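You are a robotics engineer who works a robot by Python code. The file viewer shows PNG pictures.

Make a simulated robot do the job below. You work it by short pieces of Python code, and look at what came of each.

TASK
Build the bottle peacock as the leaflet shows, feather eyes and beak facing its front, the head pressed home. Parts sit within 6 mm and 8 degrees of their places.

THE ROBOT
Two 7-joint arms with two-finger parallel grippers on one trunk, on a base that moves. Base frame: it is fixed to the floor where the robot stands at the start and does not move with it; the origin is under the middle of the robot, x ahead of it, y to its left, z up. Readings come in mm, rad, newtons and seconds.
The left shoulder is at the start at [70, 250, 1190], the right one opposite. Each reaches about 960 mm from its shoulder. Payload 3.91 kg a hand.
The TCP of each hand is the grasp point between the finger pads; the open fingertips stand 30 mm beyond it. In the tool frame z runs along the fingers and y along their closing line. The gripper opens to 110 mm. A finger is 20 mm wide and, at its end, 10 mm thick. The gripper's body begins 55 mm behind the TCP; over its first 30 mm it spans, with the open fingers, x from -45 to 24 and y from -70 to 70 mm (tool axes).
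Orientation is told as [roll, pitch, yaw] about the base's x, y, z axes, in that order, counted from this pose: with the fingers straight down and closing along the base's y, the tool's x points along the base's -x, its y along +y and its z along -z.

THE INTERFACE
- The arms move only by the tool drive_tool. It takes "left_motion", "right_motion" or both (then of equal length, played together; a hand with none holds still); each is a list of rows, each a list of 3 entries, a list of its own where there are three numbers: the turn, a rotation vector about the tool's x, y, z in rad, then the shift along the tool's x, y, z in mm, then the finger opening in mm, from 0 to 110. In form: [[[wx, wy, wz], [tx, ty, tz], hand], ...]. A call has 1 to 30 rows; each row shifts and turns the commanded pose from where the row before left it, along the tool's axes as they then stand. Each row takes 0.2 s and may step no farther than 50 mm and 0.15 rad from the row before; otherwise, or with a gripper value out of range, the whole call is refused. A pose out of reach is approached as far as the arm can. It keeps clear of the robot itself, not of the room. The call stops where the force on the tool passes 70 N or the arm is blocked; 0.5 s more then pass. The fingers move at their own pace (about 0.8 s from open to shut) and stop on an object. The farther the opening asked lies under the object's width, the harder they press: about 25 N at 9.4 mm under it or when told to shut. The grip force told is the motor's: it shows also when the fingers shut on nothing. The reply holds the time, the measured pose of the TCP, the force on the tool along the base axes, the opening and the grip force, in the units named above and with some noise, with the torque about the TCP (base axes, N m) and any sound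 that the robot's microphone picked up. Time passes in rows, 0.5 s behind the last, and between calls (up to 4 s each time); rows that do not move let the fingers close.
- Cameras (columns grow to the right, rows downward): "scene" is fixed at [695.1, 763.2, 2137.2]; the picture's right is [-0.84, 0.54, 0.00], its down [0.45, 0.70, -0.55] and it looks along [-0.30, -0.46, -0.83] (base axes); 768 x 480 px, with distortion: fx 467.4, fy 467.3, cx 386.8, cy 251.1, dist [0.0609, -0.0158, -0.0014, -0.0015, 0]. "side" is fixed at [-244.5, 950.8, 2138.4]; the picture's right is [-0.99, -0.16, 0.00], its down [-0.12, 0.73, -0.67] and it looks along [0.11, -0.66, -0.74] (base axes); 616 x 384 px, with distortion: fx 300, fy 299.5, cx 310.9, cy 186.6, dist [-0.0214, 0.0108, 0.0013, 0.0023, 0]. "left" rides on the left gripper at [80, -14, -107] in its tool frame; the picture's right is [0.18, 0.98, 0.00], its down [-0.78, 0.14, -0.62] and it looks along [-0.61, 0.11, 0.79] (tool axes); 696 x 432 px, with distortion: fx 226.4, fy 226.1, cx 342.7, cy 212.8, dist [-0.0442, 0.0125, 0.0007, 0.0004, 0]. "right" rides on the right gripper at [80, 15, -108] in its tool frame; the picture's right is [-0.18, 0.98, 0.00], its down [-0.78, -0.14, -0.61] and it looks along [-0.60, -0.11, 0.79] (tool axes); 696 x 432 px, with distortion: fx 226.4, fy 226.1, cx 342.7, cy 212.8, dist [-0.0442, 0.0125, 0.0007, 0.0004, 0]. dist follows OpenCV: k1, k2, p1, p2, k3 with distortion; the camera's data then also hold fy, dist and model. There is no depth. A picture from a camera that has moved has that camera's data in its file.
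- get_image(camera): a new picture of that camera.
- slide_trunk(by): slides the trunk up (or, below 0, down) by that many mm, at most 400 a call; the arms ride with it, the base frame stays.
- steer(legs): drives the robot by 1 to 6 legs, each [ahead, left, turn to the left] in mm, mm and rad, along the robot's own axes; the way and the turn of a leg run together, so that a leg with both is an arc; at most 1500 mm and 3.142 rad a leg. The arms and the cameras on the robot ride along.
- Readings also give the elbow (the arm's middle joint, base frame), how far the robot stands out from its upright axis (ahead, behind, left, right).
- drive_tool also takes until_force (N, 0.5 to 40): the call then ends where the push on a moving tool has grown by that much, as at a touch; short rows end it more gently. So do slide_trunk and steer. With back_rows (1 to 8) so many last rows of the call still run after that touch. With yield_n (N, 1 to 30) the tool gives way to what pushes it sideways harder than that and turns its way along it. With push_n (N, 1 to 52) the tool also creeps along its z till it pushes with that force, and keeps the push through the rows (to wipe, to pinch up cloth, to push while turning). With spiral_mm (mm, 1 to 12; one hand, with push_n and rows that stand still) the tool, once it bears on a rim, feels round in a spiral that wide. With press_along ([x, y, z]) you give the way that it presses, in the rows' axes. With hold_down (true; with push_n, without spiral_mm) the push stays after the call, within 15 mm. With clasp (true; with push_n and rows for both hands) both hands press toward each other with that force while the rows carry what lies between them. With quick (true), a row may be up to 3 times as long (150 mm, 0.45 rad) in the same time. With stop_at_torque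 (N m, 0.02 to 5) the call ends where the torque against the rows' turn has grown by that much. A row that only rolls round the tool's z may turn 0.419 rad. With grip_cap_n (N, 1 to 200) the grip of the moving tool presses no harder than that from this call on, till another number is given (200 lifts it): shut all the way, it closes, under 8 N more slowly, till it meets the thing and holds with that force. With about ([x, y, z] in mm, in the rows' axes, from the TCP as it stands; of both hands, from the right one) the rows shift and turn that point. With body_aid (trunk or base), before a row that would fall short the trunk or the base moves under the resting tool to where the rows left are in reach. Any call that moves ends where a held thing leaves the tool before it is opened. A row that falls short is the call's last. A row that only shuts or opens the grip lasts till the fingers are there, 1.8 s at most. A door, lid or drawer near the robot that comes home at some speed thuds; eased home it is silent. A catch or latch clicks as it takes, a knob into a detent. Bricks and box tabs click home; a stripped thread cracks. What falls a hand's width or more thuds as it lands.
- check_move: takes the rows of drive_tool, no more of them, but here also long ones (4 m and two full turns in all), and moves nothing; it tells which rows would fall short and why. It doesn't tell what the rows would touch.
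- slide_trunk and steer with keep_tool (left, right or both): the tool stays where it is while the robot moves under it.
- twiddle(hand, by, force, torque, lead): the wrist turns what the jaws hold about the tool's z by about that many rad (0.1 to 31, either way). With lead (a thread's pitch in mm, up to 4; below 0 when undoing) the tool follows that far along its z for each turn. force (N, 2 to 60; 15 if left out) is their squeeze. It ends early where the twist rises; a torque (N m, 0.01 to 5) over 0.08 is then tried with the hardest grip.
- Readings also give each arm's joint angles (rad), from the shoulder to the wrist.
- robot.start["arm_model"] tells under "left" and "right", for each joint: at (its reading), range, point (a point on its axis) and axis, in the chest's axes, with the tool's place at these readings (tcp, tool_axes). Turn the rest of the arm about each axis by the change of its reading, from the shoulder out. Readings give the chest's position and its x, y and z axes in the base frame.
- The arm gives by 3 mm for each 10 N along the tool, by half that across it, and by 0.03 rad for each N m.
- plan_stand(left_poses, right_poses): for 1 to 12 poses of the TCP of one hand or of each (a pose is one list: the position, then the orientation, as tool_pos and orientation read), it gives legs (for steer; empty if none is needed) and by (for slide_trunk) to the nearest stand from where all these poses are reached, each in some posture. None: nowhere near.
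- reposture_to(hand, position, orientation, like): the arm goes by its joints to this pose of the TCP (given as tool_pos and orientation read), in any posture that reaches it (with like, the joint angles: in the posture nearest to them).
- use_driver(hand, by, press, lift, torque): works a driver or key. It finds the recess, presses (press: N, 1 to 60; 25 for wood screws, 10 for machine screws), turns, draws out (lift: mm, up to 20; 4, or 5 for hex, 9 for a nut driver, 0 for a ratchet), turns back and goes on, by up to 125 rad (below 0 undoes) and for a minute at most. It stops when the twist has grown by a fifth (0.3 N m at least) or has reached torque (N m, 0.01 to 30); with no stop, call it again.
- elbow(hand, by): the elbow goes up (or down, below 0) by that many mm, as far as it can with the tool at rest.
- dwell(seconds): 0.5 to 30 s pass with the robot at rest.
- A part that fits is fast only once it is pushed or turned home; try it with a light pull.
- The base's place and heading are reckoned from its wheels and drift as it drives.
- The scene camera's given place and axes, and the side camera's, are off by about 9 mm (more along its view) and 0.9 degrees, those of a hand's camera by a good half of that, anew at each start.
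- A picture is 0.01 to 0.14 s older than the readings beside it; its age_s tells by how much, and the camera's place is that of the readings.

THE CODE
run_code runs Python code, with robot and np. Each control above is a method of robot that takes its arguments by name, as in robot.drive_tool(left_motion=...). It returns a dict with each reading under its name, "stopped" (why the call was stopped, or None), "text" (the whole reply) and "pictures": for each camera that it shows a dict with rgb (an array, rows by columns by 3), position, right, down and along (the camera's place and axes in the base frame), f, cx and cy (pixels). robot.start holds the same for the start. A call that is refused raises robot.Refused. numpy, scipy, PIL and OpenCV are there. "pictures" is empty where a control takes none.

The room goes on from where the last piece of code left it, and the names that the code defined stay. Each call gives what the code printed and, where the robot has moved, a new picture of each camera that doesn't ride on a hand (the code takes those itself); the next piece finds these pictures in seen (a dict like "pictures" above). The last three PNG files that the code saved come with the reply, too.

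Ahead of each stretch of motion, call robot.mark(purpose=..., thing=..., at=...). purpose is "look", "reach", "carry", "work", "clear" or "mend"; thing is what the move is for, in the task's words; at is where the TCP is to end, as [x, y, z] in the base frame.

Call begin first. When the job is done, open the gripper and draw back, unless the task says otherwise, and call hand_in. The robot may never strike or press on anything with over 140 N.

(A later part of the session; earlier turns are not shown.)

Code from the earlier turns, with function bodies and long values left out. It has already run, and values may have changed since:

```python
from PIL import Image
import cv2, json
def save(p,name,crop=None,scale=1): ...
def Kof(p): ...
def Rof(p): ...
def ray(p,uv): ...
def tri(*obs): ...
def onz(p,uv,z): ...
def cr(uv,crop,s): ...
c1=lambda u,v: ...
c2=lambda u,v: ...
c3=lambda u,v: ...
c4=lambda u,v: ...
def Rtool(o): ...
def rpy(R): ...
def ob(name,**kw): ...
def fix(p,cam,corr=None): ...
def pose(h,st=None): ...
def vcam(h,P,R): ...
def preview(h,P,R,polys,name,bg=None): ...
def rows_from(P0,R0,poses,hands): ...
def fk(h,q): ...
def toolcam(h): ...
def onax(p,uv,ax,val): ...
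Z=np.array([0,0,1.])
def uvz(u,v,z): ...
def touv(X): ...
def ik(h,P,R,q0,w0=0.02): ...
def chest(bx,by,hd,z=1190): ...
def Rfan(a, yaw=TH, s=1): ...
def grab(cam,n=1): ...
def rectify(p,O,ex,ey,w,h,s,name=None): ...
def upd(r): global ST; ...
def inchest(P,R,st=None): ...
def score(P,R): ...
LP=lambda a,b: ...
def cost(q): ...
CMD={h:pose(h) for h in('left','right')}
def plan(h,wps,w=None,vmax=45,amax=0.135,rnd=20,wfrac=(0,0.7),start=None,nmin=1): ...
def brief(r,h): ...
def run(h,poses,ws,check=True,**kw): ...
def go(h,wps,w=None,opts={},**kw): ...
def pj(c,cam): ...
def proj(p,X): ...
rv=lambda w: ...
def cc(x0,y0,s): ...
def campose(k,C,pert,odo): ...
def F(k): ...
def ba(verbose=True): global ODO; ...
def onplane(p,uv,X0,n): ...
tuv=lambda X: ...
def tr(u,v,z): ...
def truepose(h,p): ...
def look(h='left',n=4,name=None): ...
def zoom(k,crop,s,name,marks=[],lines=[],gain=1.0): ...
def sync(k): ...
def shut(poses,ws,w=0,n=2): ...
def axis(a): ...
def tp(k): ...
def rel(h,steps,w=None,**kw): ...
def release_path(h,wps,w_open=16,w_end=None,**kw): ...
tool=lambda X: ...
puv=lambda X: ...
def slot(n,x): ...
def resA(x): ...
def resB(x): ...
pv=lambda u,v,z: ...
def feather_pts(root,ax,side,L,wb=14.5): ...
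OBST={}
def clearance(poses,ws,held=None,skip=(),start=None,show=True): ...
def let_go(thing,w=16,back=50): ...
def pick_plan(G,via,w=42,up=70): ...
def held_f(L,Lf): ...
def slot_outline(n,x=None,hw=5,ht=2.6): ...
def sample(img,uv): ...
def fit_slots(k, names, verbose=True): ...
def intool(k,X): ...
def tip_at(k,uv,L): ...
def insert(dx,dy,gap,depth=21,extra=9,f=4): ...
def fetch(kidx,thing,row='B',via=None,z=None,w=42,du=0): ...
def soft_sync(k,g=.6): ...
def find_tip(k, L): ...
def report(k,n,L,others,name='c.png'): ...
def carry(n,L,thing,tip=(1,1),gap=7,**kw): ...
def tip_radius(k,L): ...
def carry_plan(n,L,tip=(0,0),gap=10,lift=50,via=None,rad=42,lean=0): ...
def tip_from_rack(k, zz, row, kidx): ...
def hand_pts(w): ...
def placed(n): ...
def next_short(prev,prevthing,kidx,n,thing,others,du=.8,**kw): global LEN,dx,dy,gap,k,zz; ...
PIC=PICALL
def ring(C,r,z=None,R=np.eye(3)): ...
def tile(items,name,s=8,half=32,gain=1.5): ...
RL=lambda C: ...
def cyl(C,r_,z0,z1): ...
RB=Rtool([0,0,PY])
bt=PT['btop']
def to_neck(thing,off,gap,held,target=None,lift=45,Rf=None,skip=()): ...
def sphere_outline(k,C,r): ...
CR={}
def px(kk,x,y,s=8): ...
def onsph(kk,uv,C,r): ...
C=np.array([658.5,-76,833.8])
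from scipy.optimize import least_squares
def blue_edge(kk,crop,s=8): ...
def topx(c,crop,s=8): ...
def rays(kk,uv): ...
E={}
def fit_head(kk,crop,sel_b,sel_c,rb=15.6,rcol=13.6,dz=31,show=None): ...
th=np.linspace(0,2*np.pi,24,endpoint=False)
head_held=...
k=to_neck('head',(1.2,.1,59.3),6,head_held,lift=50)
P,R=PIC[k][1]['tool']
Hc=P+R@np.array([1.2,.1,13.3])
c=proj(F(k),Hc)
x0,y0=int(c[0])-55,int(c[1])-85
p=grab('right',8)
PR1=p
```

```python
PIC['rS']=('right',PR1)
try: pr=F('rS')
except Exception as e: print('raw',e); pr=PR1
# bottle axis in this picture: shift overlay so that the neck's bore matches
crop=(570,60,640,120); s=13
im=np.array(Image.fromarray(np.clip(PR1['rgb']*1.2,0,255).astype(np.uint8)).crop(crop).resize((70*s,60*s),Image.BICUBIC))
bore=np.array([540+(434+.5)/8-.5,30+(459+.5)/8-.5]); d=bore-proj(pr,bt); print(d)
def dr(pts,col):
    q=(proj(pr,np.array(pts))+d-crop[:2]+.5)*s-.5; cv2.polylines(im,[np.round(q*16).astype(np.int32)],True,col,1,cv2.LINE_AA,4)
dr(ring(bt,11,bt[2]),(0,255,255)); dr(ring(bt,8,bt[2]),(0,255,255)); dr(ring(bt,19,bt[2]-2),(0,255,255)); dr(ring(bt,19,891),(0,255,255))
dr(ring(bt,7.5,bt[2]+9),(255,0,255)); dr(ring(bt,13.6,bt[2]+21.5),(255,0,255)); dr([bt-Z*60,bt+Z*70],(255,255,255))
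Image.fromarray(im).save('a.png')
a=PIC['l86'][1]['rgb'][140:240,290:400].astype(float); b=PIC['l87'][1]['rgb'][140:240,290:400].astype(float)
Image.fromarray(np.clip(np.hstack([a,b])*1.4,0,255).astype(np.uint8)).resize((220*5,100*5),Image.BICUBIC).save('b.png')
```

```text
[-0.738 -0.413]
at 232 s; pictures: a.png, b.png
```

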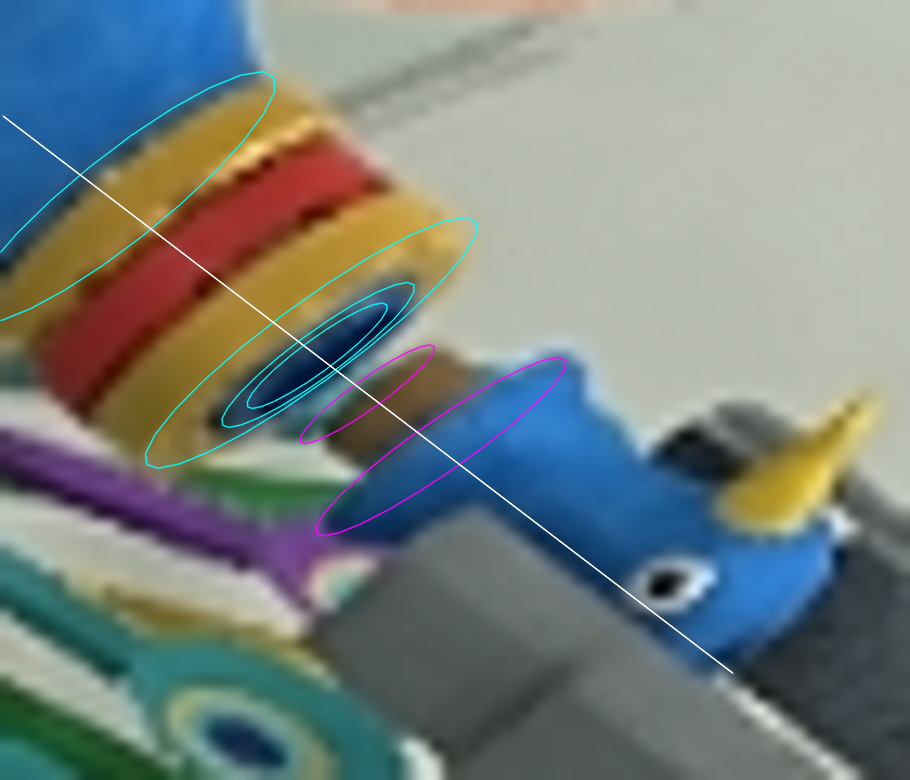

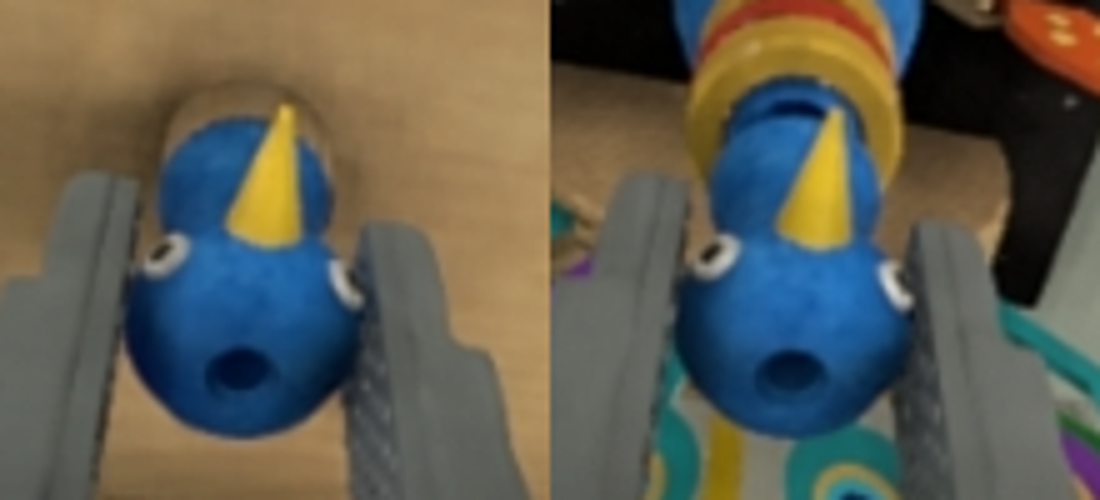

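```python
soft_sync(k,.6)
robot.mark(purpose='carry',thing='head',at=[991,136,973])
r,k=insert(-.5,-.3,8.5,depth=13,extra=4,f=6)
P,R=PIC[k][1]['tool']; print(intool(k,bt), 'collar bottom z',(P[2]+pose('left')[0][2])/2-44.3)
x0,y0=CR['l87']; zoom(k,(x0,y0,x0+110,y0+115),7,'a.png',gain=1.3)
p=grab('right',8); PR2=p; save(p,'c.png',(560,50,640,125),11)
```

```text
left t 233.8 stop: stopped in row 7 (left hand): the force on the tool changed by as much as was asked; the commanded pose now lies on the row's line, as far along as the tool got pos [993.8 135.4 978.6] err [ 1.7 -0.2 11.1] rot err [-0.007 -0.    -0.003] F [0.0, -0.6, -1.2] T [-0.01, -0.02, -0.02] w 31.1 grip 24.9 q [ 1.14  1.48 -1.5   1.58 -1.61  1.21 -2.26]
    ["left joints allow a turn about the tool's z of: [0.698, -5.236]", "stopped in row 7 (left hand): the force on the tool changed by as much as was asked; the commanded pose now lies on the row's line, as far along as the tool got"]
l88 cam-derived TCP [993.3 136.3 979.3] - cmd [-0.5  0.9  0.7] rot [0.001 0.001 0.003] - reading [-0.5  0.9  0.7]
went [-2.  -0.2 15.1] depth past gap 6.6
[ 3.161  0.038 50.759] collar bottom z 934.6719057065999
at 234 s; pictures: scene, side, a.png, c.png
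```

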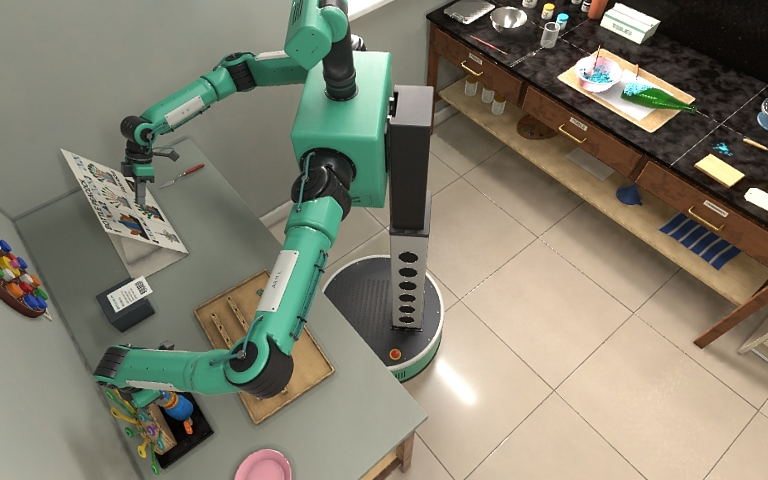

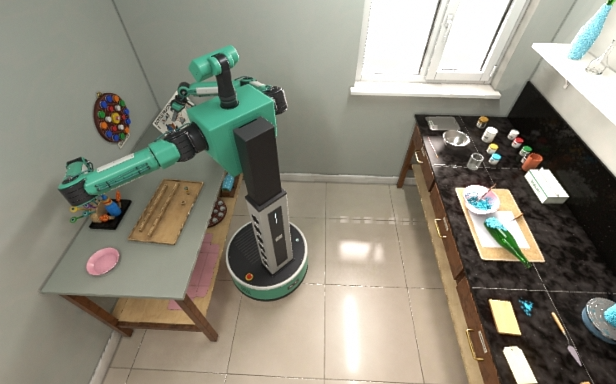

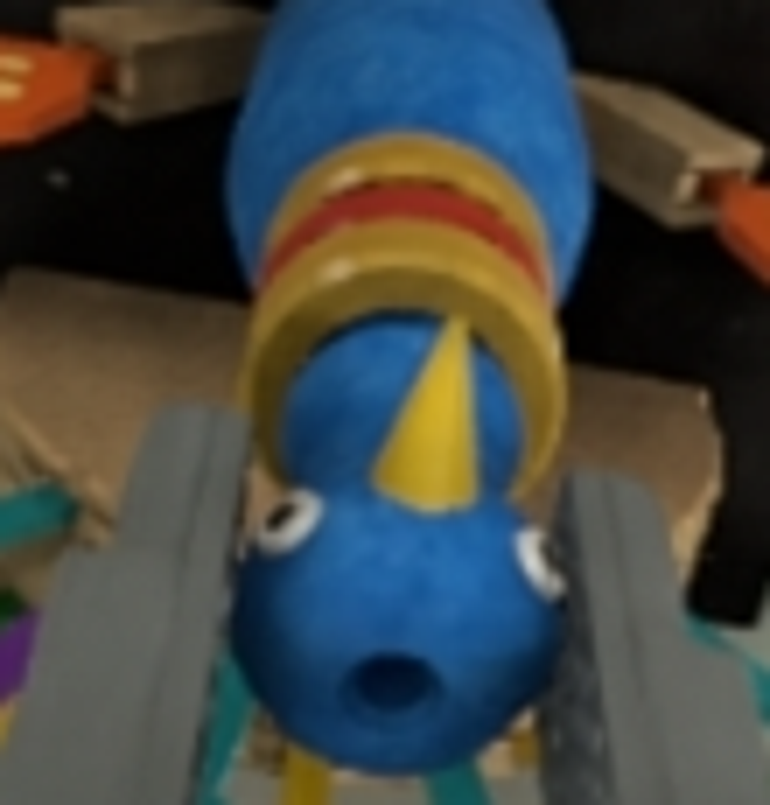

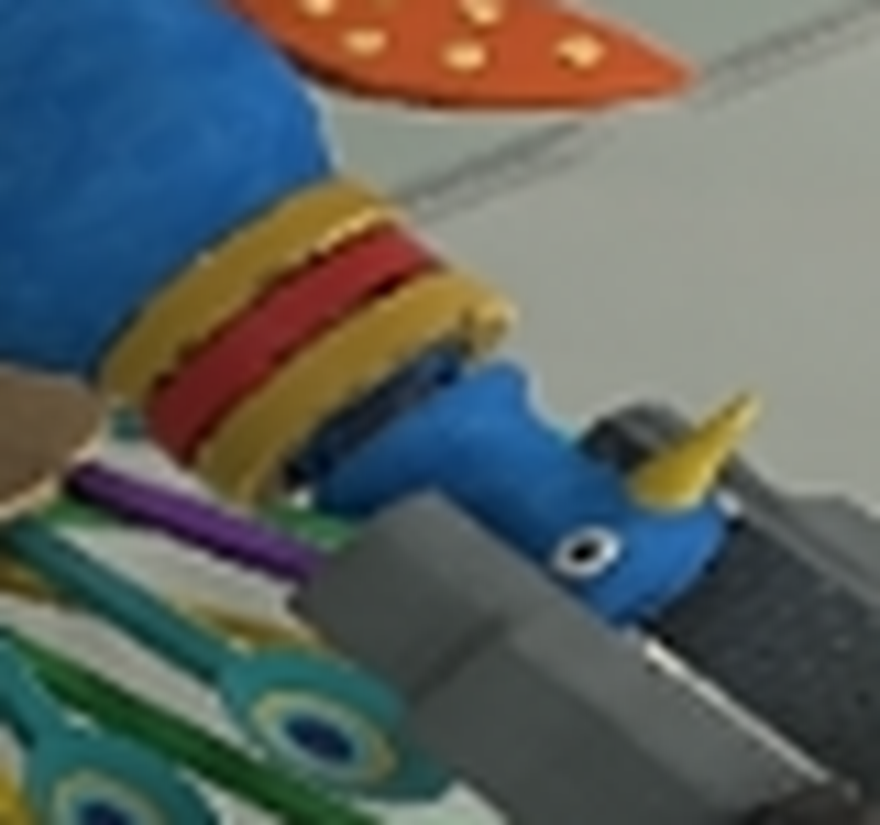

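```python
def side_overlay(p,name,zs=((13.6,6),),crop=(570,60,640,120),s=13):
    im=np.array(Image.fromarray(np.clip(p['rgb']*1.2,0,255).astype(np.uint8)).crop(crop).resize(((crop[2]-crop[0])*s,(crop[3]-crop[1])*s),Image.BICUBIC))
    # register on the bottle and wing
    g0=cv2.cvtColor(PR1['rgb'].astype(np.float32),cv2.COLOR_RGB2GRAY)[25:75,520:610]; g1_=cv2.cvtColor(p['rgb'].astype(np.float32),cv2.COLOR_RGB2GRAY)[25:75,520:610]
    _,W=cv2.findTransformECC(g0,g1_,np.eye(2,3,dtype=np.float32),cv2.MOTION_TRANSLATION); dd=d+W[:,2]; print('shift',W[:,2].round(2))
    def dr(pts,col):
        q=(proj(pr,np.array(pts))+dd-crop[:2]+.5)*s-.5; cv2.polylines(im,[np.round(q*16).astype(np.int32)],True,col,1,cv2.LINE_AA,4)
    dr(ring(bt,11,bt[2]),(0,255,255)); dr([bt-Z*60,bt+Z*70],(255,255,255))
    for r_,z_ in zs: dr(ring(bt,r_,bt[2]+z_),(255,0,255))
    Image.fromarray(im).save(name)
side_overlay(PR2,'a.png',((13.6,6),))
P,R=PIC[k][1]['tool']; Hc=P+R@np.array([1.2,.1,13.3])
zoom(k,(x0,y0,x0+110,y0+115),8,'b.png',lines=[sphere_outline(k,Hc-R[:,0]*.6,15.6),ring(Hc,13.6,Hc[2]-31),ring(bt,19,926),ring(bt,19,915),ring(bt,19,891)],gain=1.3)
P,R=PIC['l87'][1]['tool']; Hc=P+R@np.array([1.2,.1,13.3])
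zoom('l87',(x0,y0,x0+110,y0+115),8,'c.png',lines=[sphere_outline('l87',Hc-R[:,0]*.6,15.6),ring(Hc,13.6,Hc[2]-31),ring(bt,19,926),ring(bt,19,915),ring(bt,19,891)],gain=1.3)
```

```text
shift [ 0.18 -0.06]
at 234 s; pictures: a.png, b.png, c.png
```

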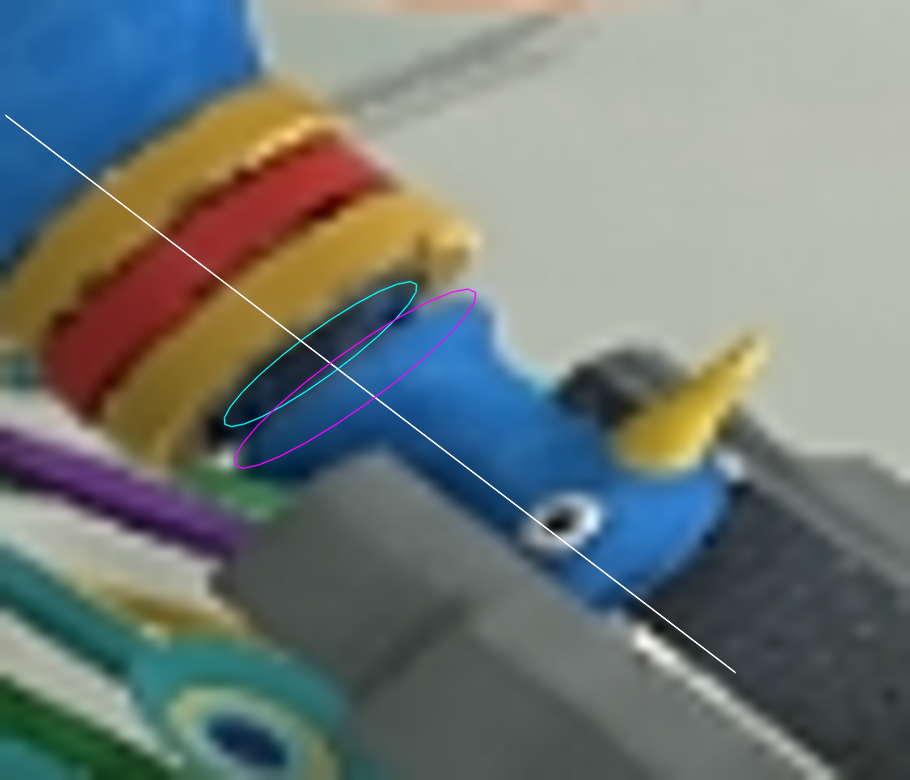

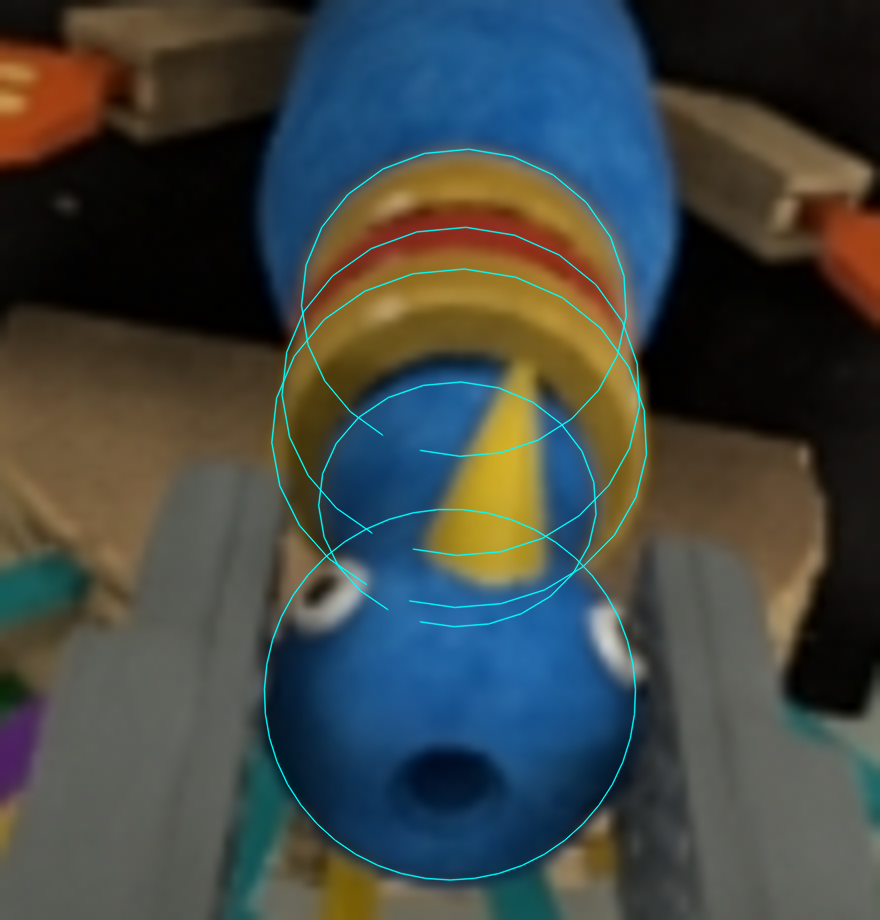

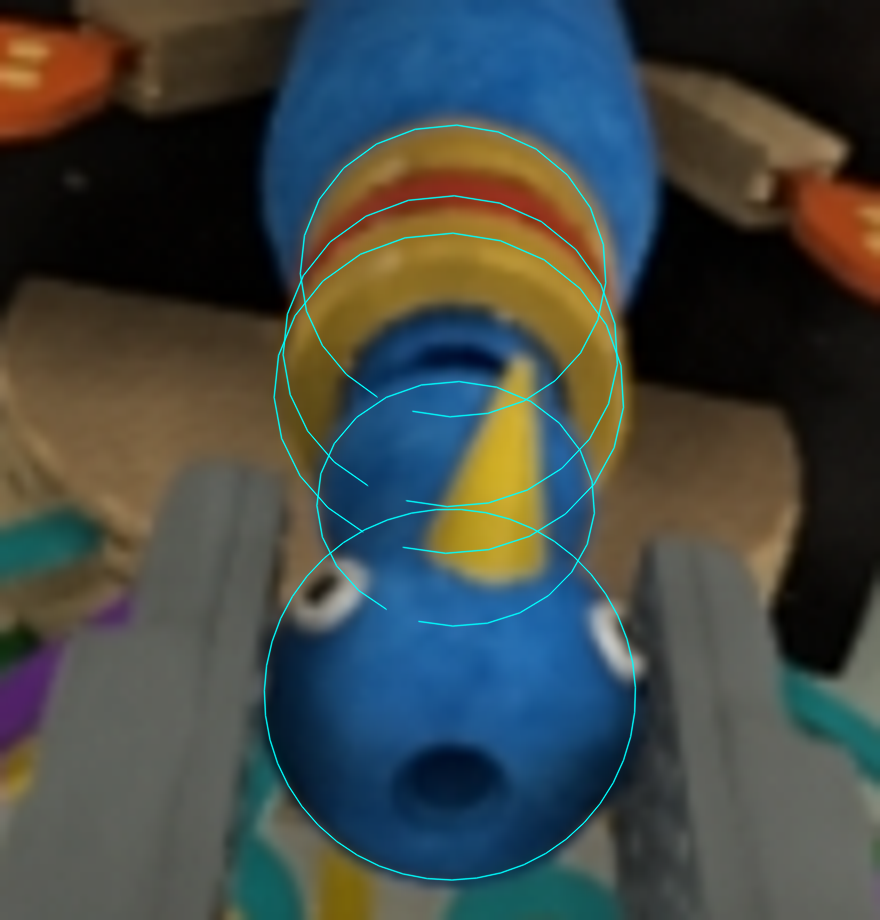

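```python
robot.mark(purpose='work',thing='head',at=[992,136,973])
CMD['left']=((pose('left')[0]+PIC[k][1]['tool'][0])/2,RB)
steps=[(.6,0,1.5)]+[(0,0,1.5)]*11
r=rel('left',steps,until_force=28); print(r['text'][:900]); k=look()
P,R=PIC[k][1]['tool']; print(intool(k,bt), 'collar bottom z',(P[2]+pose('left')[0][2])/2-44.3)
Hc=P+R@np.array([1.2,.1,13.3])
zoom(k,(x0,y0,x0+110,y0+115),8,'b.png',lines=[sphere_outline(k,Hc-R[:,0]*.6,15.6),ring(Hc,13.6,Hc[2]-31)],gain=1.3)
PR3=grab('right',8); side_overlay(PR3,'a.png',((13.6,0),))
```

```text
left t 236.6 stop: None pos [993.6 136.4 966.1] err [0.7 0.6 5.1] rot err [-0.008 -0.001 -0.003] F [1.3, 0.8, 9.3] T [0.0, 0.01, 0.0] w 31.1 grip 25.2 q [ 1.12  1.47 -1.51  1.57 -1.62  1.18 -2.26]
    ["left joints allow a turn about the tool's z of: [0.698, -5.236]", 'heard: snap']
time: 236.6
left_tool_pos: [993.6, 136.4, 966.1]
left_orientation: [-0.008, 0.0, 0.104]
left_ft_force: [1.3, 0.8, 9.3]
left_torque: [0.0, 0.01, 0.0]
left_width: 31.1
left_grip_force: 25.2
left_joint angles: [1.115, 1.471, -1.506, 1.573, -1.616, 1.175, -2.262]
left_elbow: [731.9, 363.7, 1298.1]
right_tool_pos: [821.6, -433.9, 1071.0]
right_orientation: [0.303, -0.508, -0.007]
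right_ft_force: [-0.4, 0.8, -0.3]
right_torque: [-0.01, 0.02, 0.0]
right_width: 6.4
right_grip_force: 0.1
right_joint angles: [1.271, 0.253, -1.346, 1.33, -1.765, 1.066, -2.878]
right_elbow: [379.1, -602.2, 1210.8]
left joints allow a turn about the tool's z of: [0.698, -5.236]
trunk travel left (down, up): [-759.0, 181.0]
robot x, y, heading: [228.0, -68.7, -0.667]
stands out: [735.0, 290.0, 705.0, 409.0]
chest position: [236.2, -69.0, 1325.0]
chest axes: [[0.7854, -0.619, -0.003], [0.619, 0.7854, -0.0011], [0.003, 
l89 cam-derived TCP [992.4 135.8 966. ] - cmd [-0.5 -0.   5.1] rot [-0.007 -0.001 -0.002] - reading [-1.2 -0.6 -0.1]
[ 2.347  0.397 37.45 ] collar bottom z 921.7728974591173
shift [-0.09 -0.04]
at 237 s; pictures: scene, side, b.png, a.png
```

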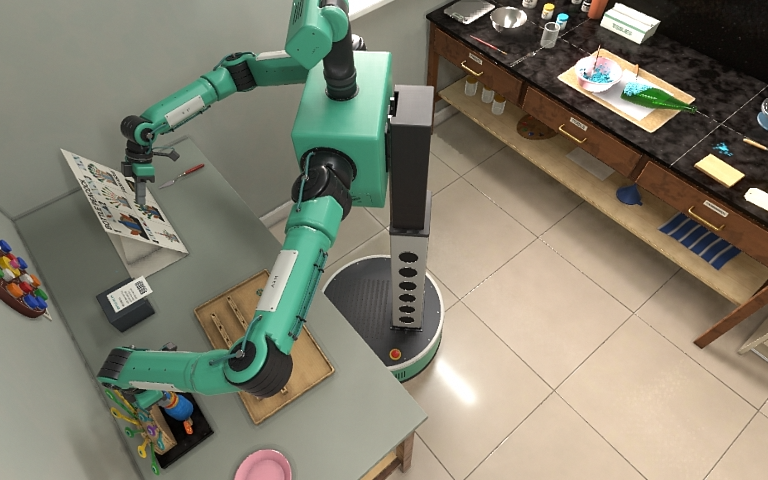

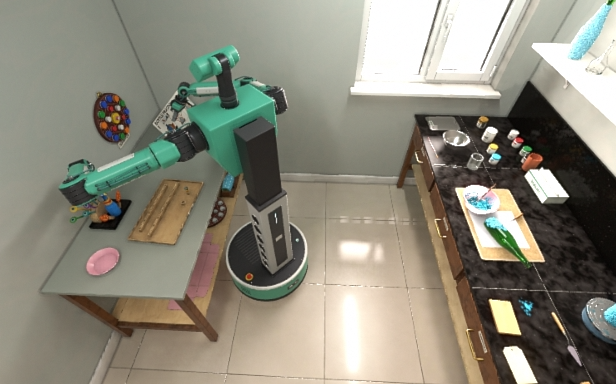

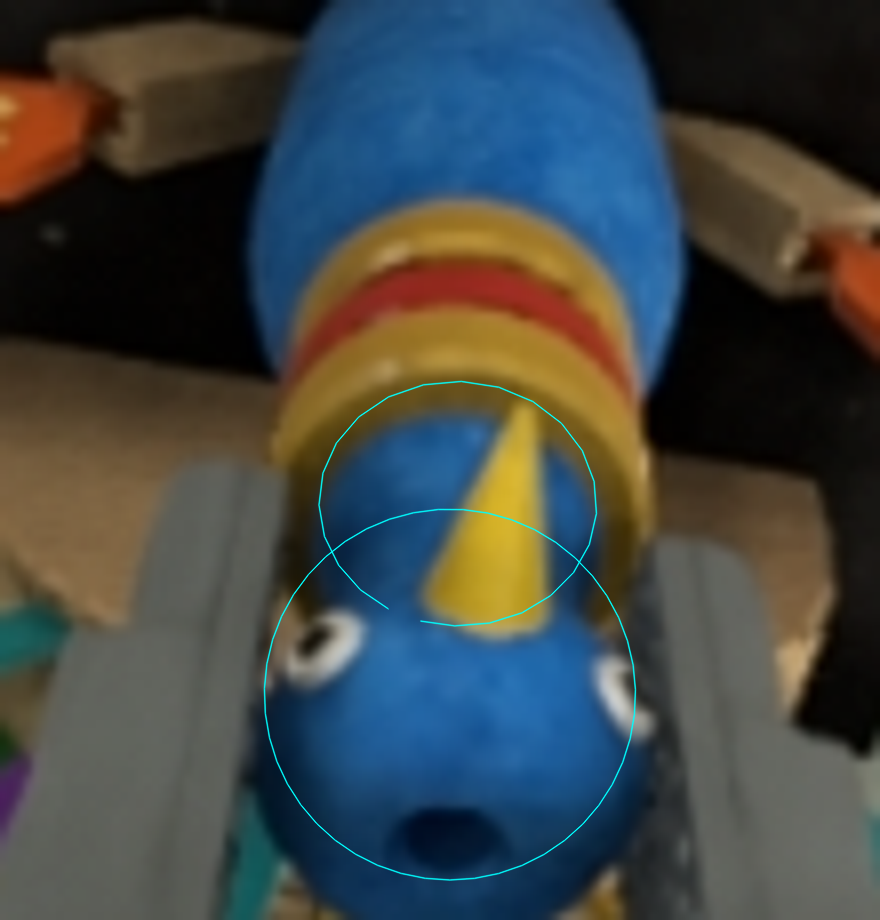

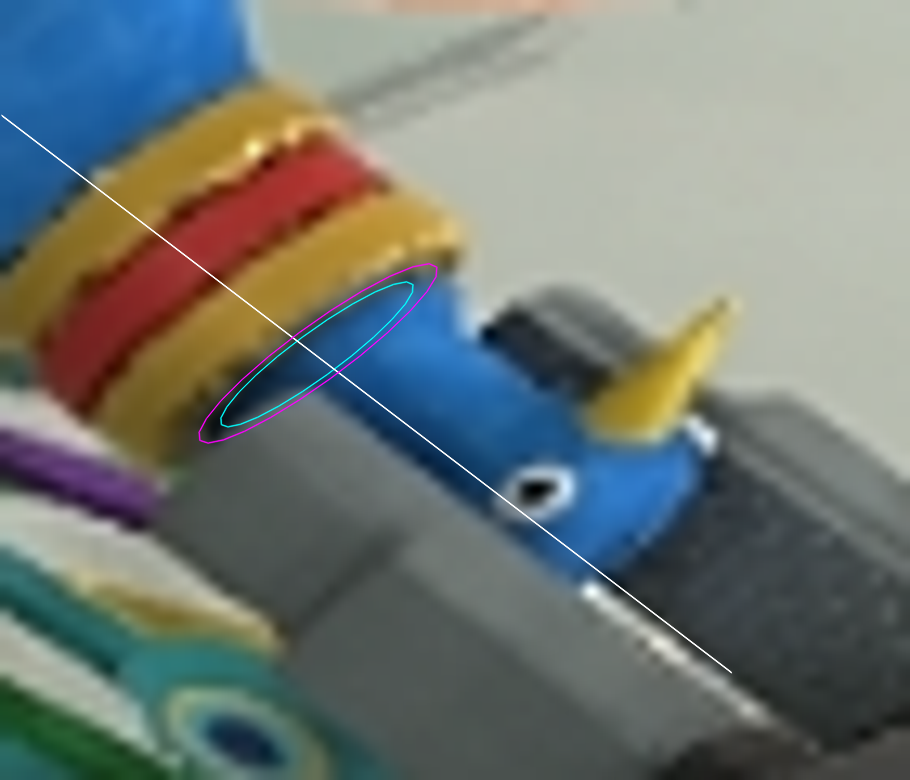

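```python
robot.mark(purpose='work',thing='head',at=[992,136,968])
r=rel('left',[(0,0,-2),(0,0,-1.5),(0,0,-1),(0,0,-.7),(0,0,0),(0,0,0)],until_force=14); print(r.get('left_mean force')); k=look()
PR4=grab('right',8); side_overlay(PR4,'a.png',((13.6,0),))
zoom(k,(x0,y0,x0+110,y0+125),7,'b.png',gain=1.3)
```

```text
left t 237.9 stop: None pos [993.5 136.5 966.1] err [ 0.6  0.7 -0.1] rot err [-0.008  0.001 -0.003] F [2.0, -0.7, -1.1] T [-0.06, -0.01, -0.01] w 31.1 grip 24.4 q [ 1.12  1.48 -1.5   1.58 -1.62  1.18 -2.26]
    ["left joints allow a turn about the tool's z of: [0.698, -5.236]"]
[2.3, -1.58, -0.97]
l90 cam-derived TCP [992.3 135.8 966.1] - cmd [-0.6  0.  -0.1] rot [-0.008  0.    -0.002] - reading [-1.2 -0.7  0. ]
shift [ 0.32 -0.31]
at 238 s; pictures: scene, side, a.png, b.png
```

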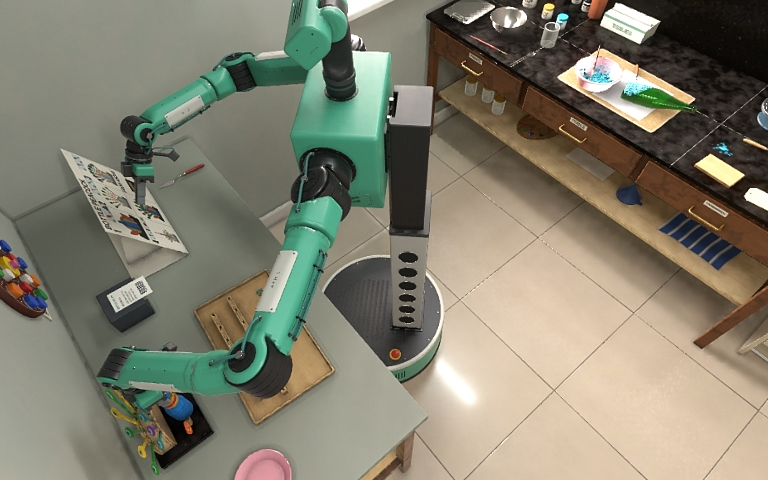

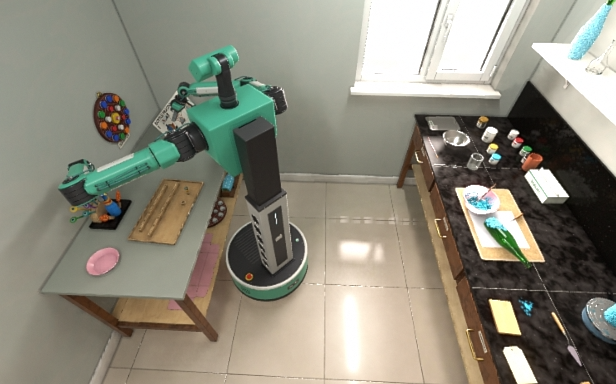

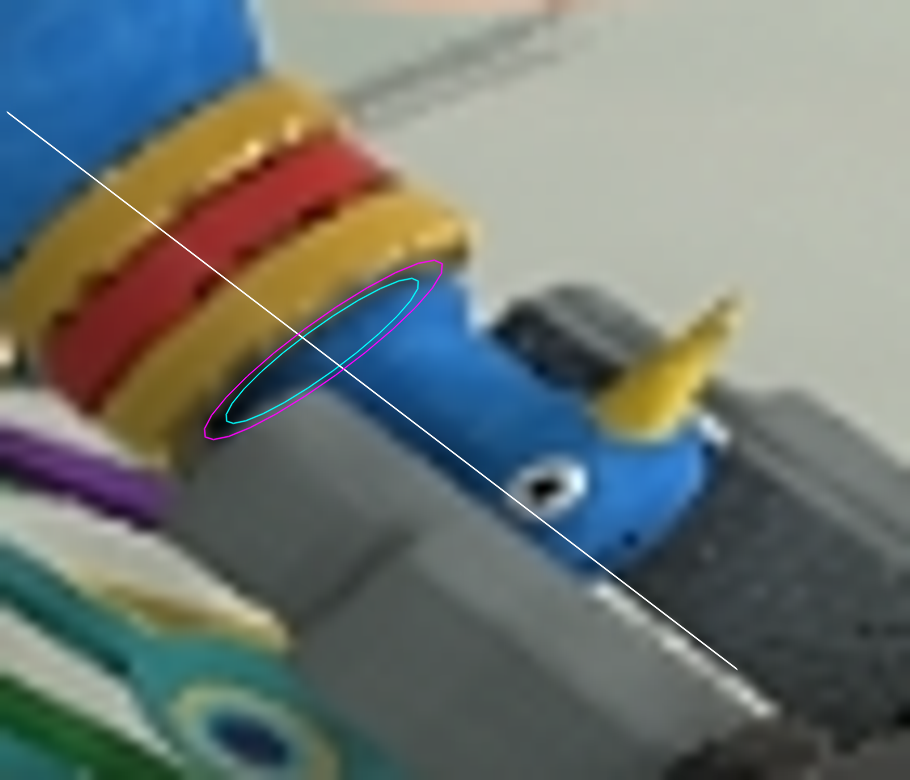

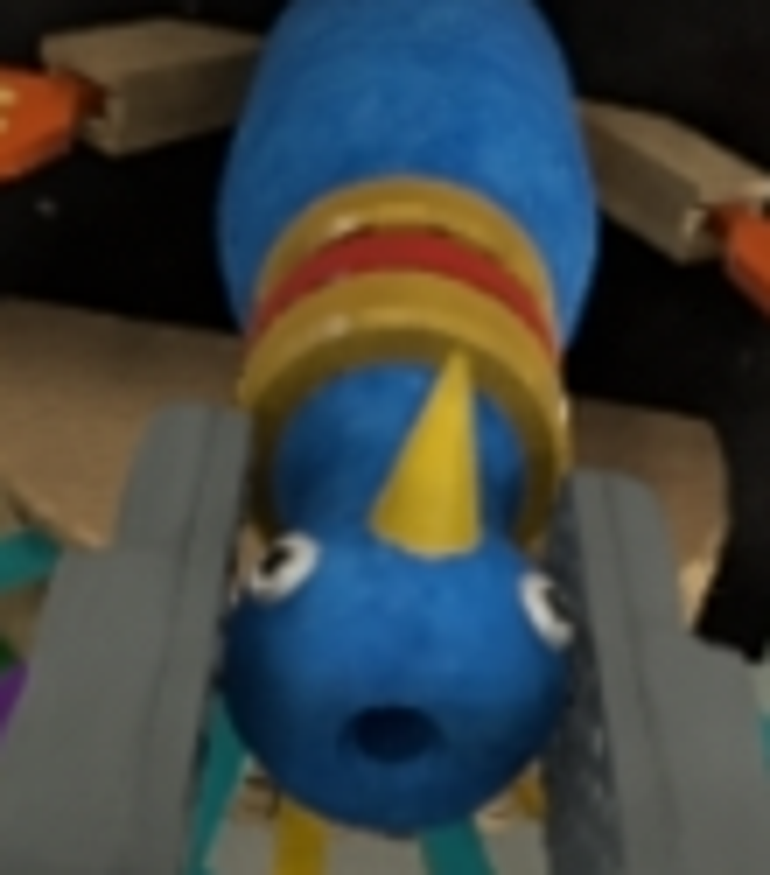

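```python
r=rel('left',[(0,0,-1),(0,0,-1),(0,0,0),(0,0,0)],until_force=6); print(r.get('left_mean force')); k=look()
PR4=grab('right',8); side_overlay(PR4,'a.png',((13.6,0),))
zoom(k,(x0,y0,x0+110,y0+125),7,'b.png',gain=1.3)
```

```text
left t 239.3 stop: stopped in row 4 (left hand): the force on the tool changed by as much as was asked; the commanded pose now lies on the row's line, as far along as the tool got pos [993.4 136.2 966.2] err [ 0.5  0.4 -2. ] rot err [-0.001 -0.002 -0.001] F [-0.9, 0.9, -1.7] T [0.01, 0.0, 0.01] w 31.1 grip 25.0 q [ 1.12  1.47 -1.5   1.58 -1.63  1.18 -2.25]
    ["left joints allow a turn about the tool's z of: [0.698, -5.236]", "stopped in row 4 (left hand): the force on the tool changed by as much as was asked; the commanded pose now lies on the row's line, as far along as the tool got"]
[0.02, -0.78, -6.12]
l91 cam-derived TCP [991.3 135.6 966.3] - cmd [-2.1 -0.6  0.1] rot [-0.    -0.    -0.001] - reading [-2.1 -0.6  0.1]
shift [ 0.21 -0.18]
at 239 s; pictures: scene, side, a.png, b.png
```

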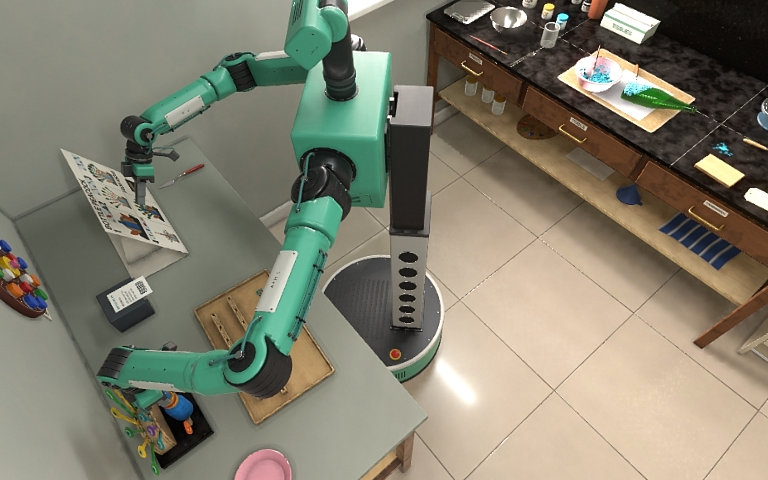

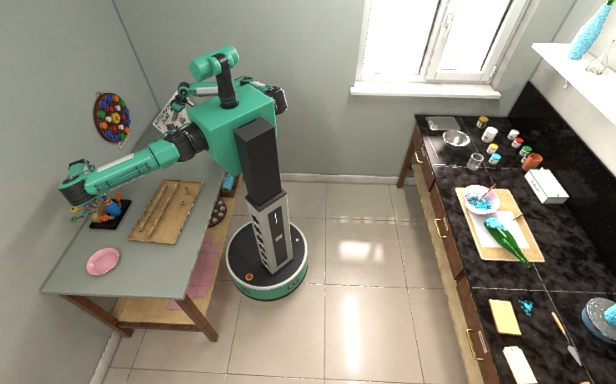

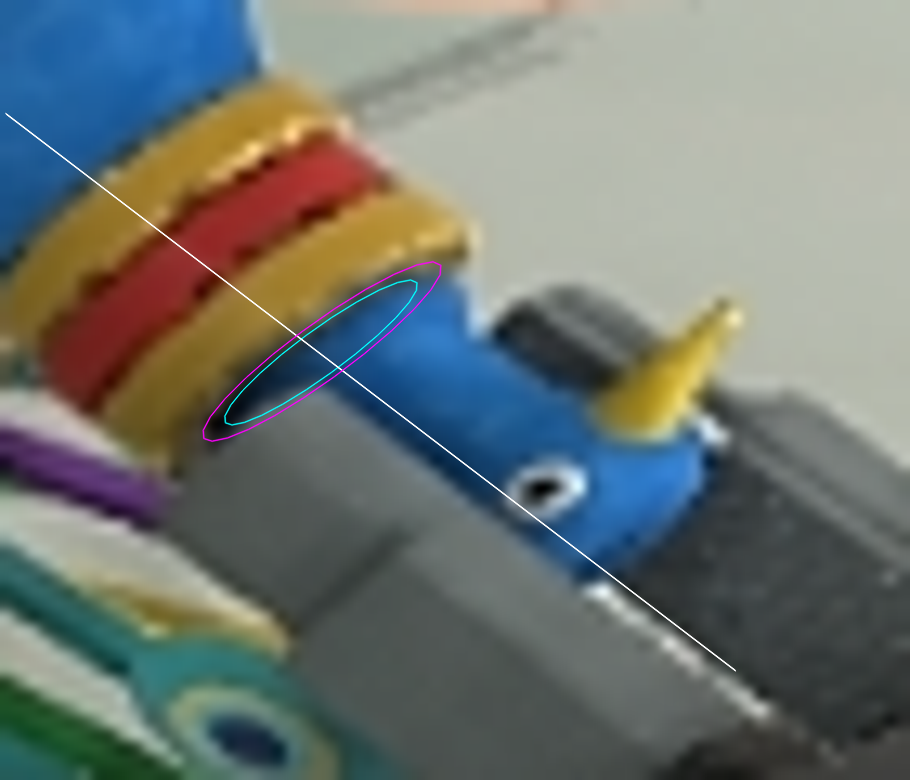

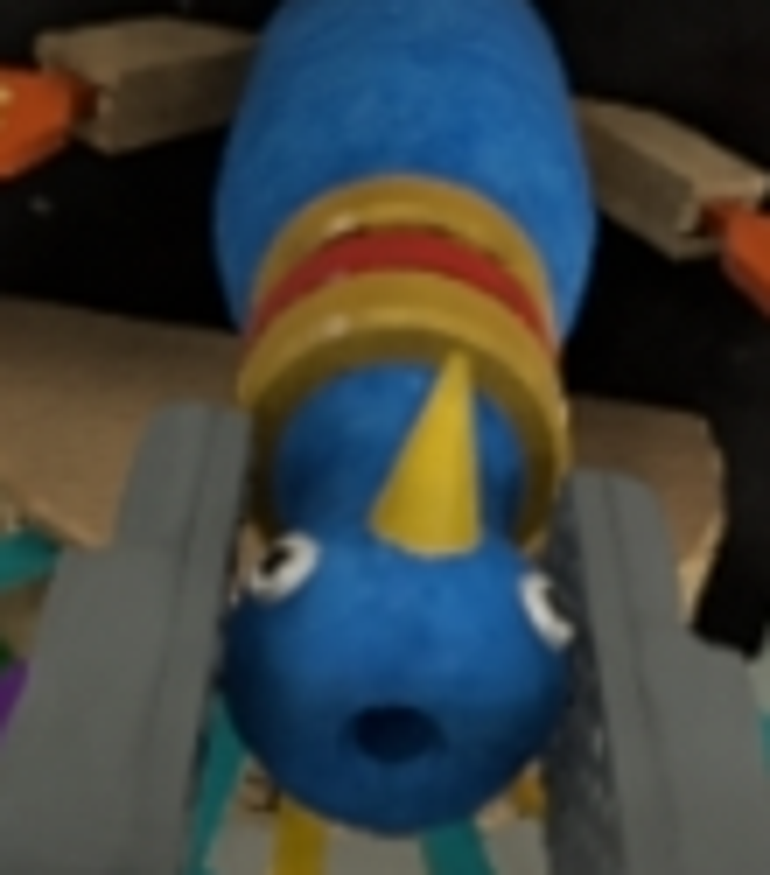

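```python
for kk,nm in (('l85','a.png'),('l86','b.png')):
    c=proj(F(kk),C-Z*22); xx,yy=max(int(c[0])-45,0),int(c[1])-42; CR[kk+'c']=(xx,yy); print(kk,xx,yy)
    zoom(kk,(xx,yy,xx+90,yy+85),10,nm,marks=[np.array([C[0],C[1],z]) for z in (784,794,804,814,824,834)],gain=1.5)
```

```text
l85 204 112
l86 190 129
at 239 s; pictures: a.png, b.png
```

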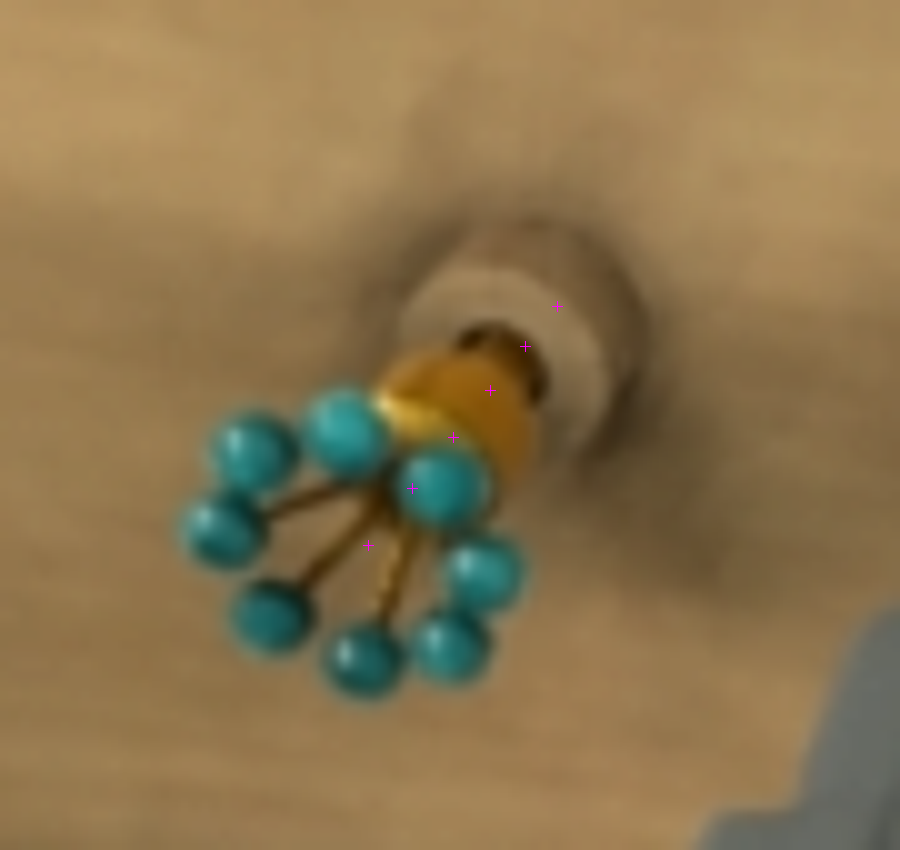

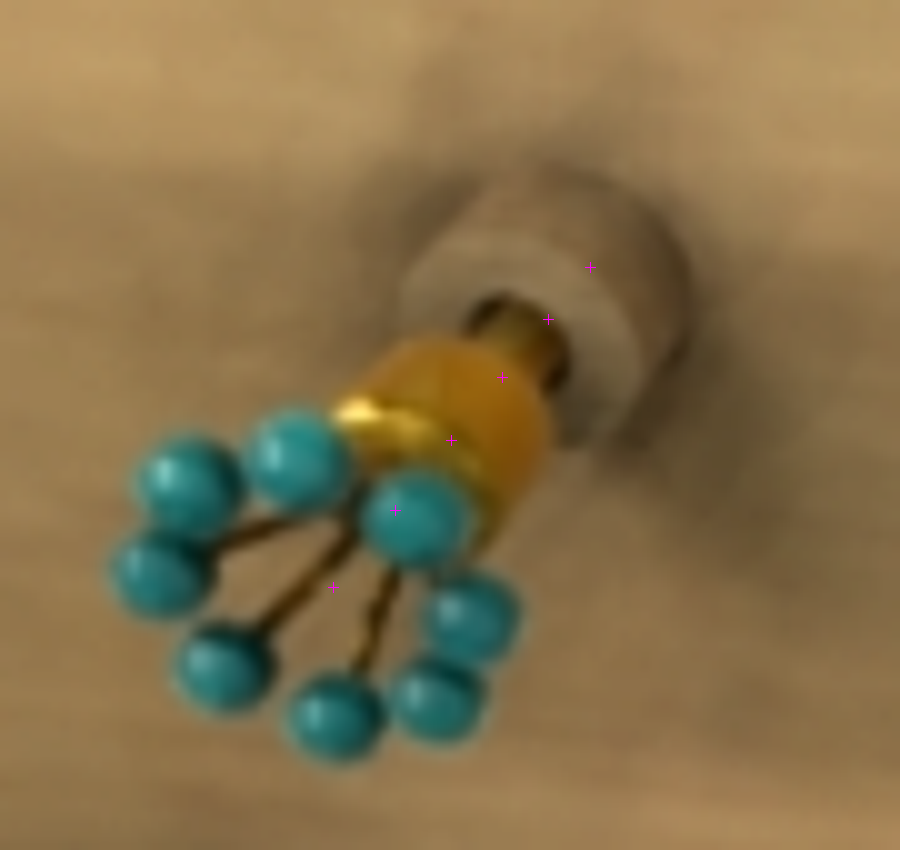

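```python
def q(key,x,y,s):
    xx,yy=CR[key]; return np.array([xx+(x+.5)/s-.5,yy+(y+.5)/s-.5])
B81=[(305,280),(217,305),(227,396),(317,494),(437,546),(518,528),(522,443),(433,338)]
B85=[(347,433),(254,452),(225,531),(272,618),(364,661),(451,648),(484,573),(443,487)]
B86=[(298,461),(190,486),(162,574),(226,668),(336,717),(438,700),(472,619),(418,519)]
def tri2(obs):
    Am=np.zeros((3,3)); b=np.zeros(3); L=[]
    for kk,uv in obs:
        A,D=rays(kk,[uv]); D=D[0]; Mx=np.eye(3)-np.outer(D,D); Am+=Mx; b+=Mx@A; L.append((A,D))
    X=np.linalg.solve(Am,b); return X,[round(float(np.linalg.norm(np.cross(X-A,D))),2) for A,D in L]
beads=[]
for a,b,c in zip(B81,B85,B86):
    X,e=tri2([('l81',q('l81',*a,8)),('l85',q('l85c',*b,10)),('l86',q('l86c',*c,10))]); beads.append(X); print(X.round(1),e)
beads=np.array(beads); bc=beads.mean(0); print('centre',bc.round(2)); 
dd=beads-bc; print(np.hypot(dd[:,0],dd[:,1]).round(1),np.degrees(np.arctan2(dd[:,1],dd[:,0])).round(0)); print(np.linalg.svd(dd)[2][2])
hole,e=tri2([('l81',q('l81',737,278,8)),('l82',q('l82',760,262,8)),('l85',q('l85c',503,366,10)),('l86',q('l86c',518,345,10))]); print('holder hole',hole.round(1),e)
top,e=tri2([('l81',q('l81',540,352,8)),('l82',q('l82',465,370,8)),('l86',q('l86c',410,482,10))]); print('body top',top.round(1),e)
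ax=(bc-hole)/np.linalg.norm(bc-hole); print(ax)
def circ(Cc,r_):
    a=np.cross(ax,[1,0,0]); a/=np.linalg.norm(a); b=np.cross(ax,a); return [Cc+r_*(a*np.cos(t)+b*np.sin(t)) for t in np.linspace(0,2*np.pi,40)]
at=lambda z:hole+ax*(z-hole[2])/ax[2]
for kk,key,s,nm,wh in (('l81','l81',8,'a.png',(140,80)),('l82','l82',8,'b.png',(140,80)),('l86','l86c',10,'c.png',(90,85))):
    xx,yy=CR[key]; zoom(kk,(xx,yy,xx+wh[0],yy+wh[1]),s,nm,lines=[circ(at(top[2]),6.5),circ(at(808.5),6),circ(hole,3),ring(hole,10,hole[2]),ring(hole,10,784)]+[sphere_outline(kk,b_,3) for b_ in beads],gain=1.5)
```

```text
[650.5 -78.1 832.1] [0.51, 0.2, 0.36]
[653.9 -85.  831.8] [0.55, 0.11, 0.5]
[661.  -87.4 831.8] [0.72, 0.19, 0.59]
[667.4 -84.  832.1] [0.79, 0.3, 0.51]
[669.9 -77.2 831.9] [0.73, 0.18, 0.57]
[666.7 -70.3 832.2] [0.71, 0.29, 0.43]
[659.8 -68.  832. ] [0.68, 0.21, 0.48]
[652.9 -70.9 832.4] [0.69, 0.38, 0.32]
centre [660.25 -77.61 832.04]
[ 9.8  9.7  9.8  9.6  9.6  9.7  9.7 10. ] [-177. -131.  -86.  -42.    3.   48.   93.  138.]
[ 0.006 -0.019  1.   ]
holder hole [659.  -76.8 797.7] [0.95, 0.65, 0.08, 0.27]
body top [658.5 -76.2 819.8] [1.09, 0.7, 0.42]
[ 0.036 -0.024  0.999]
at 239 s; pictures: a.png, b.png, c.png
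```

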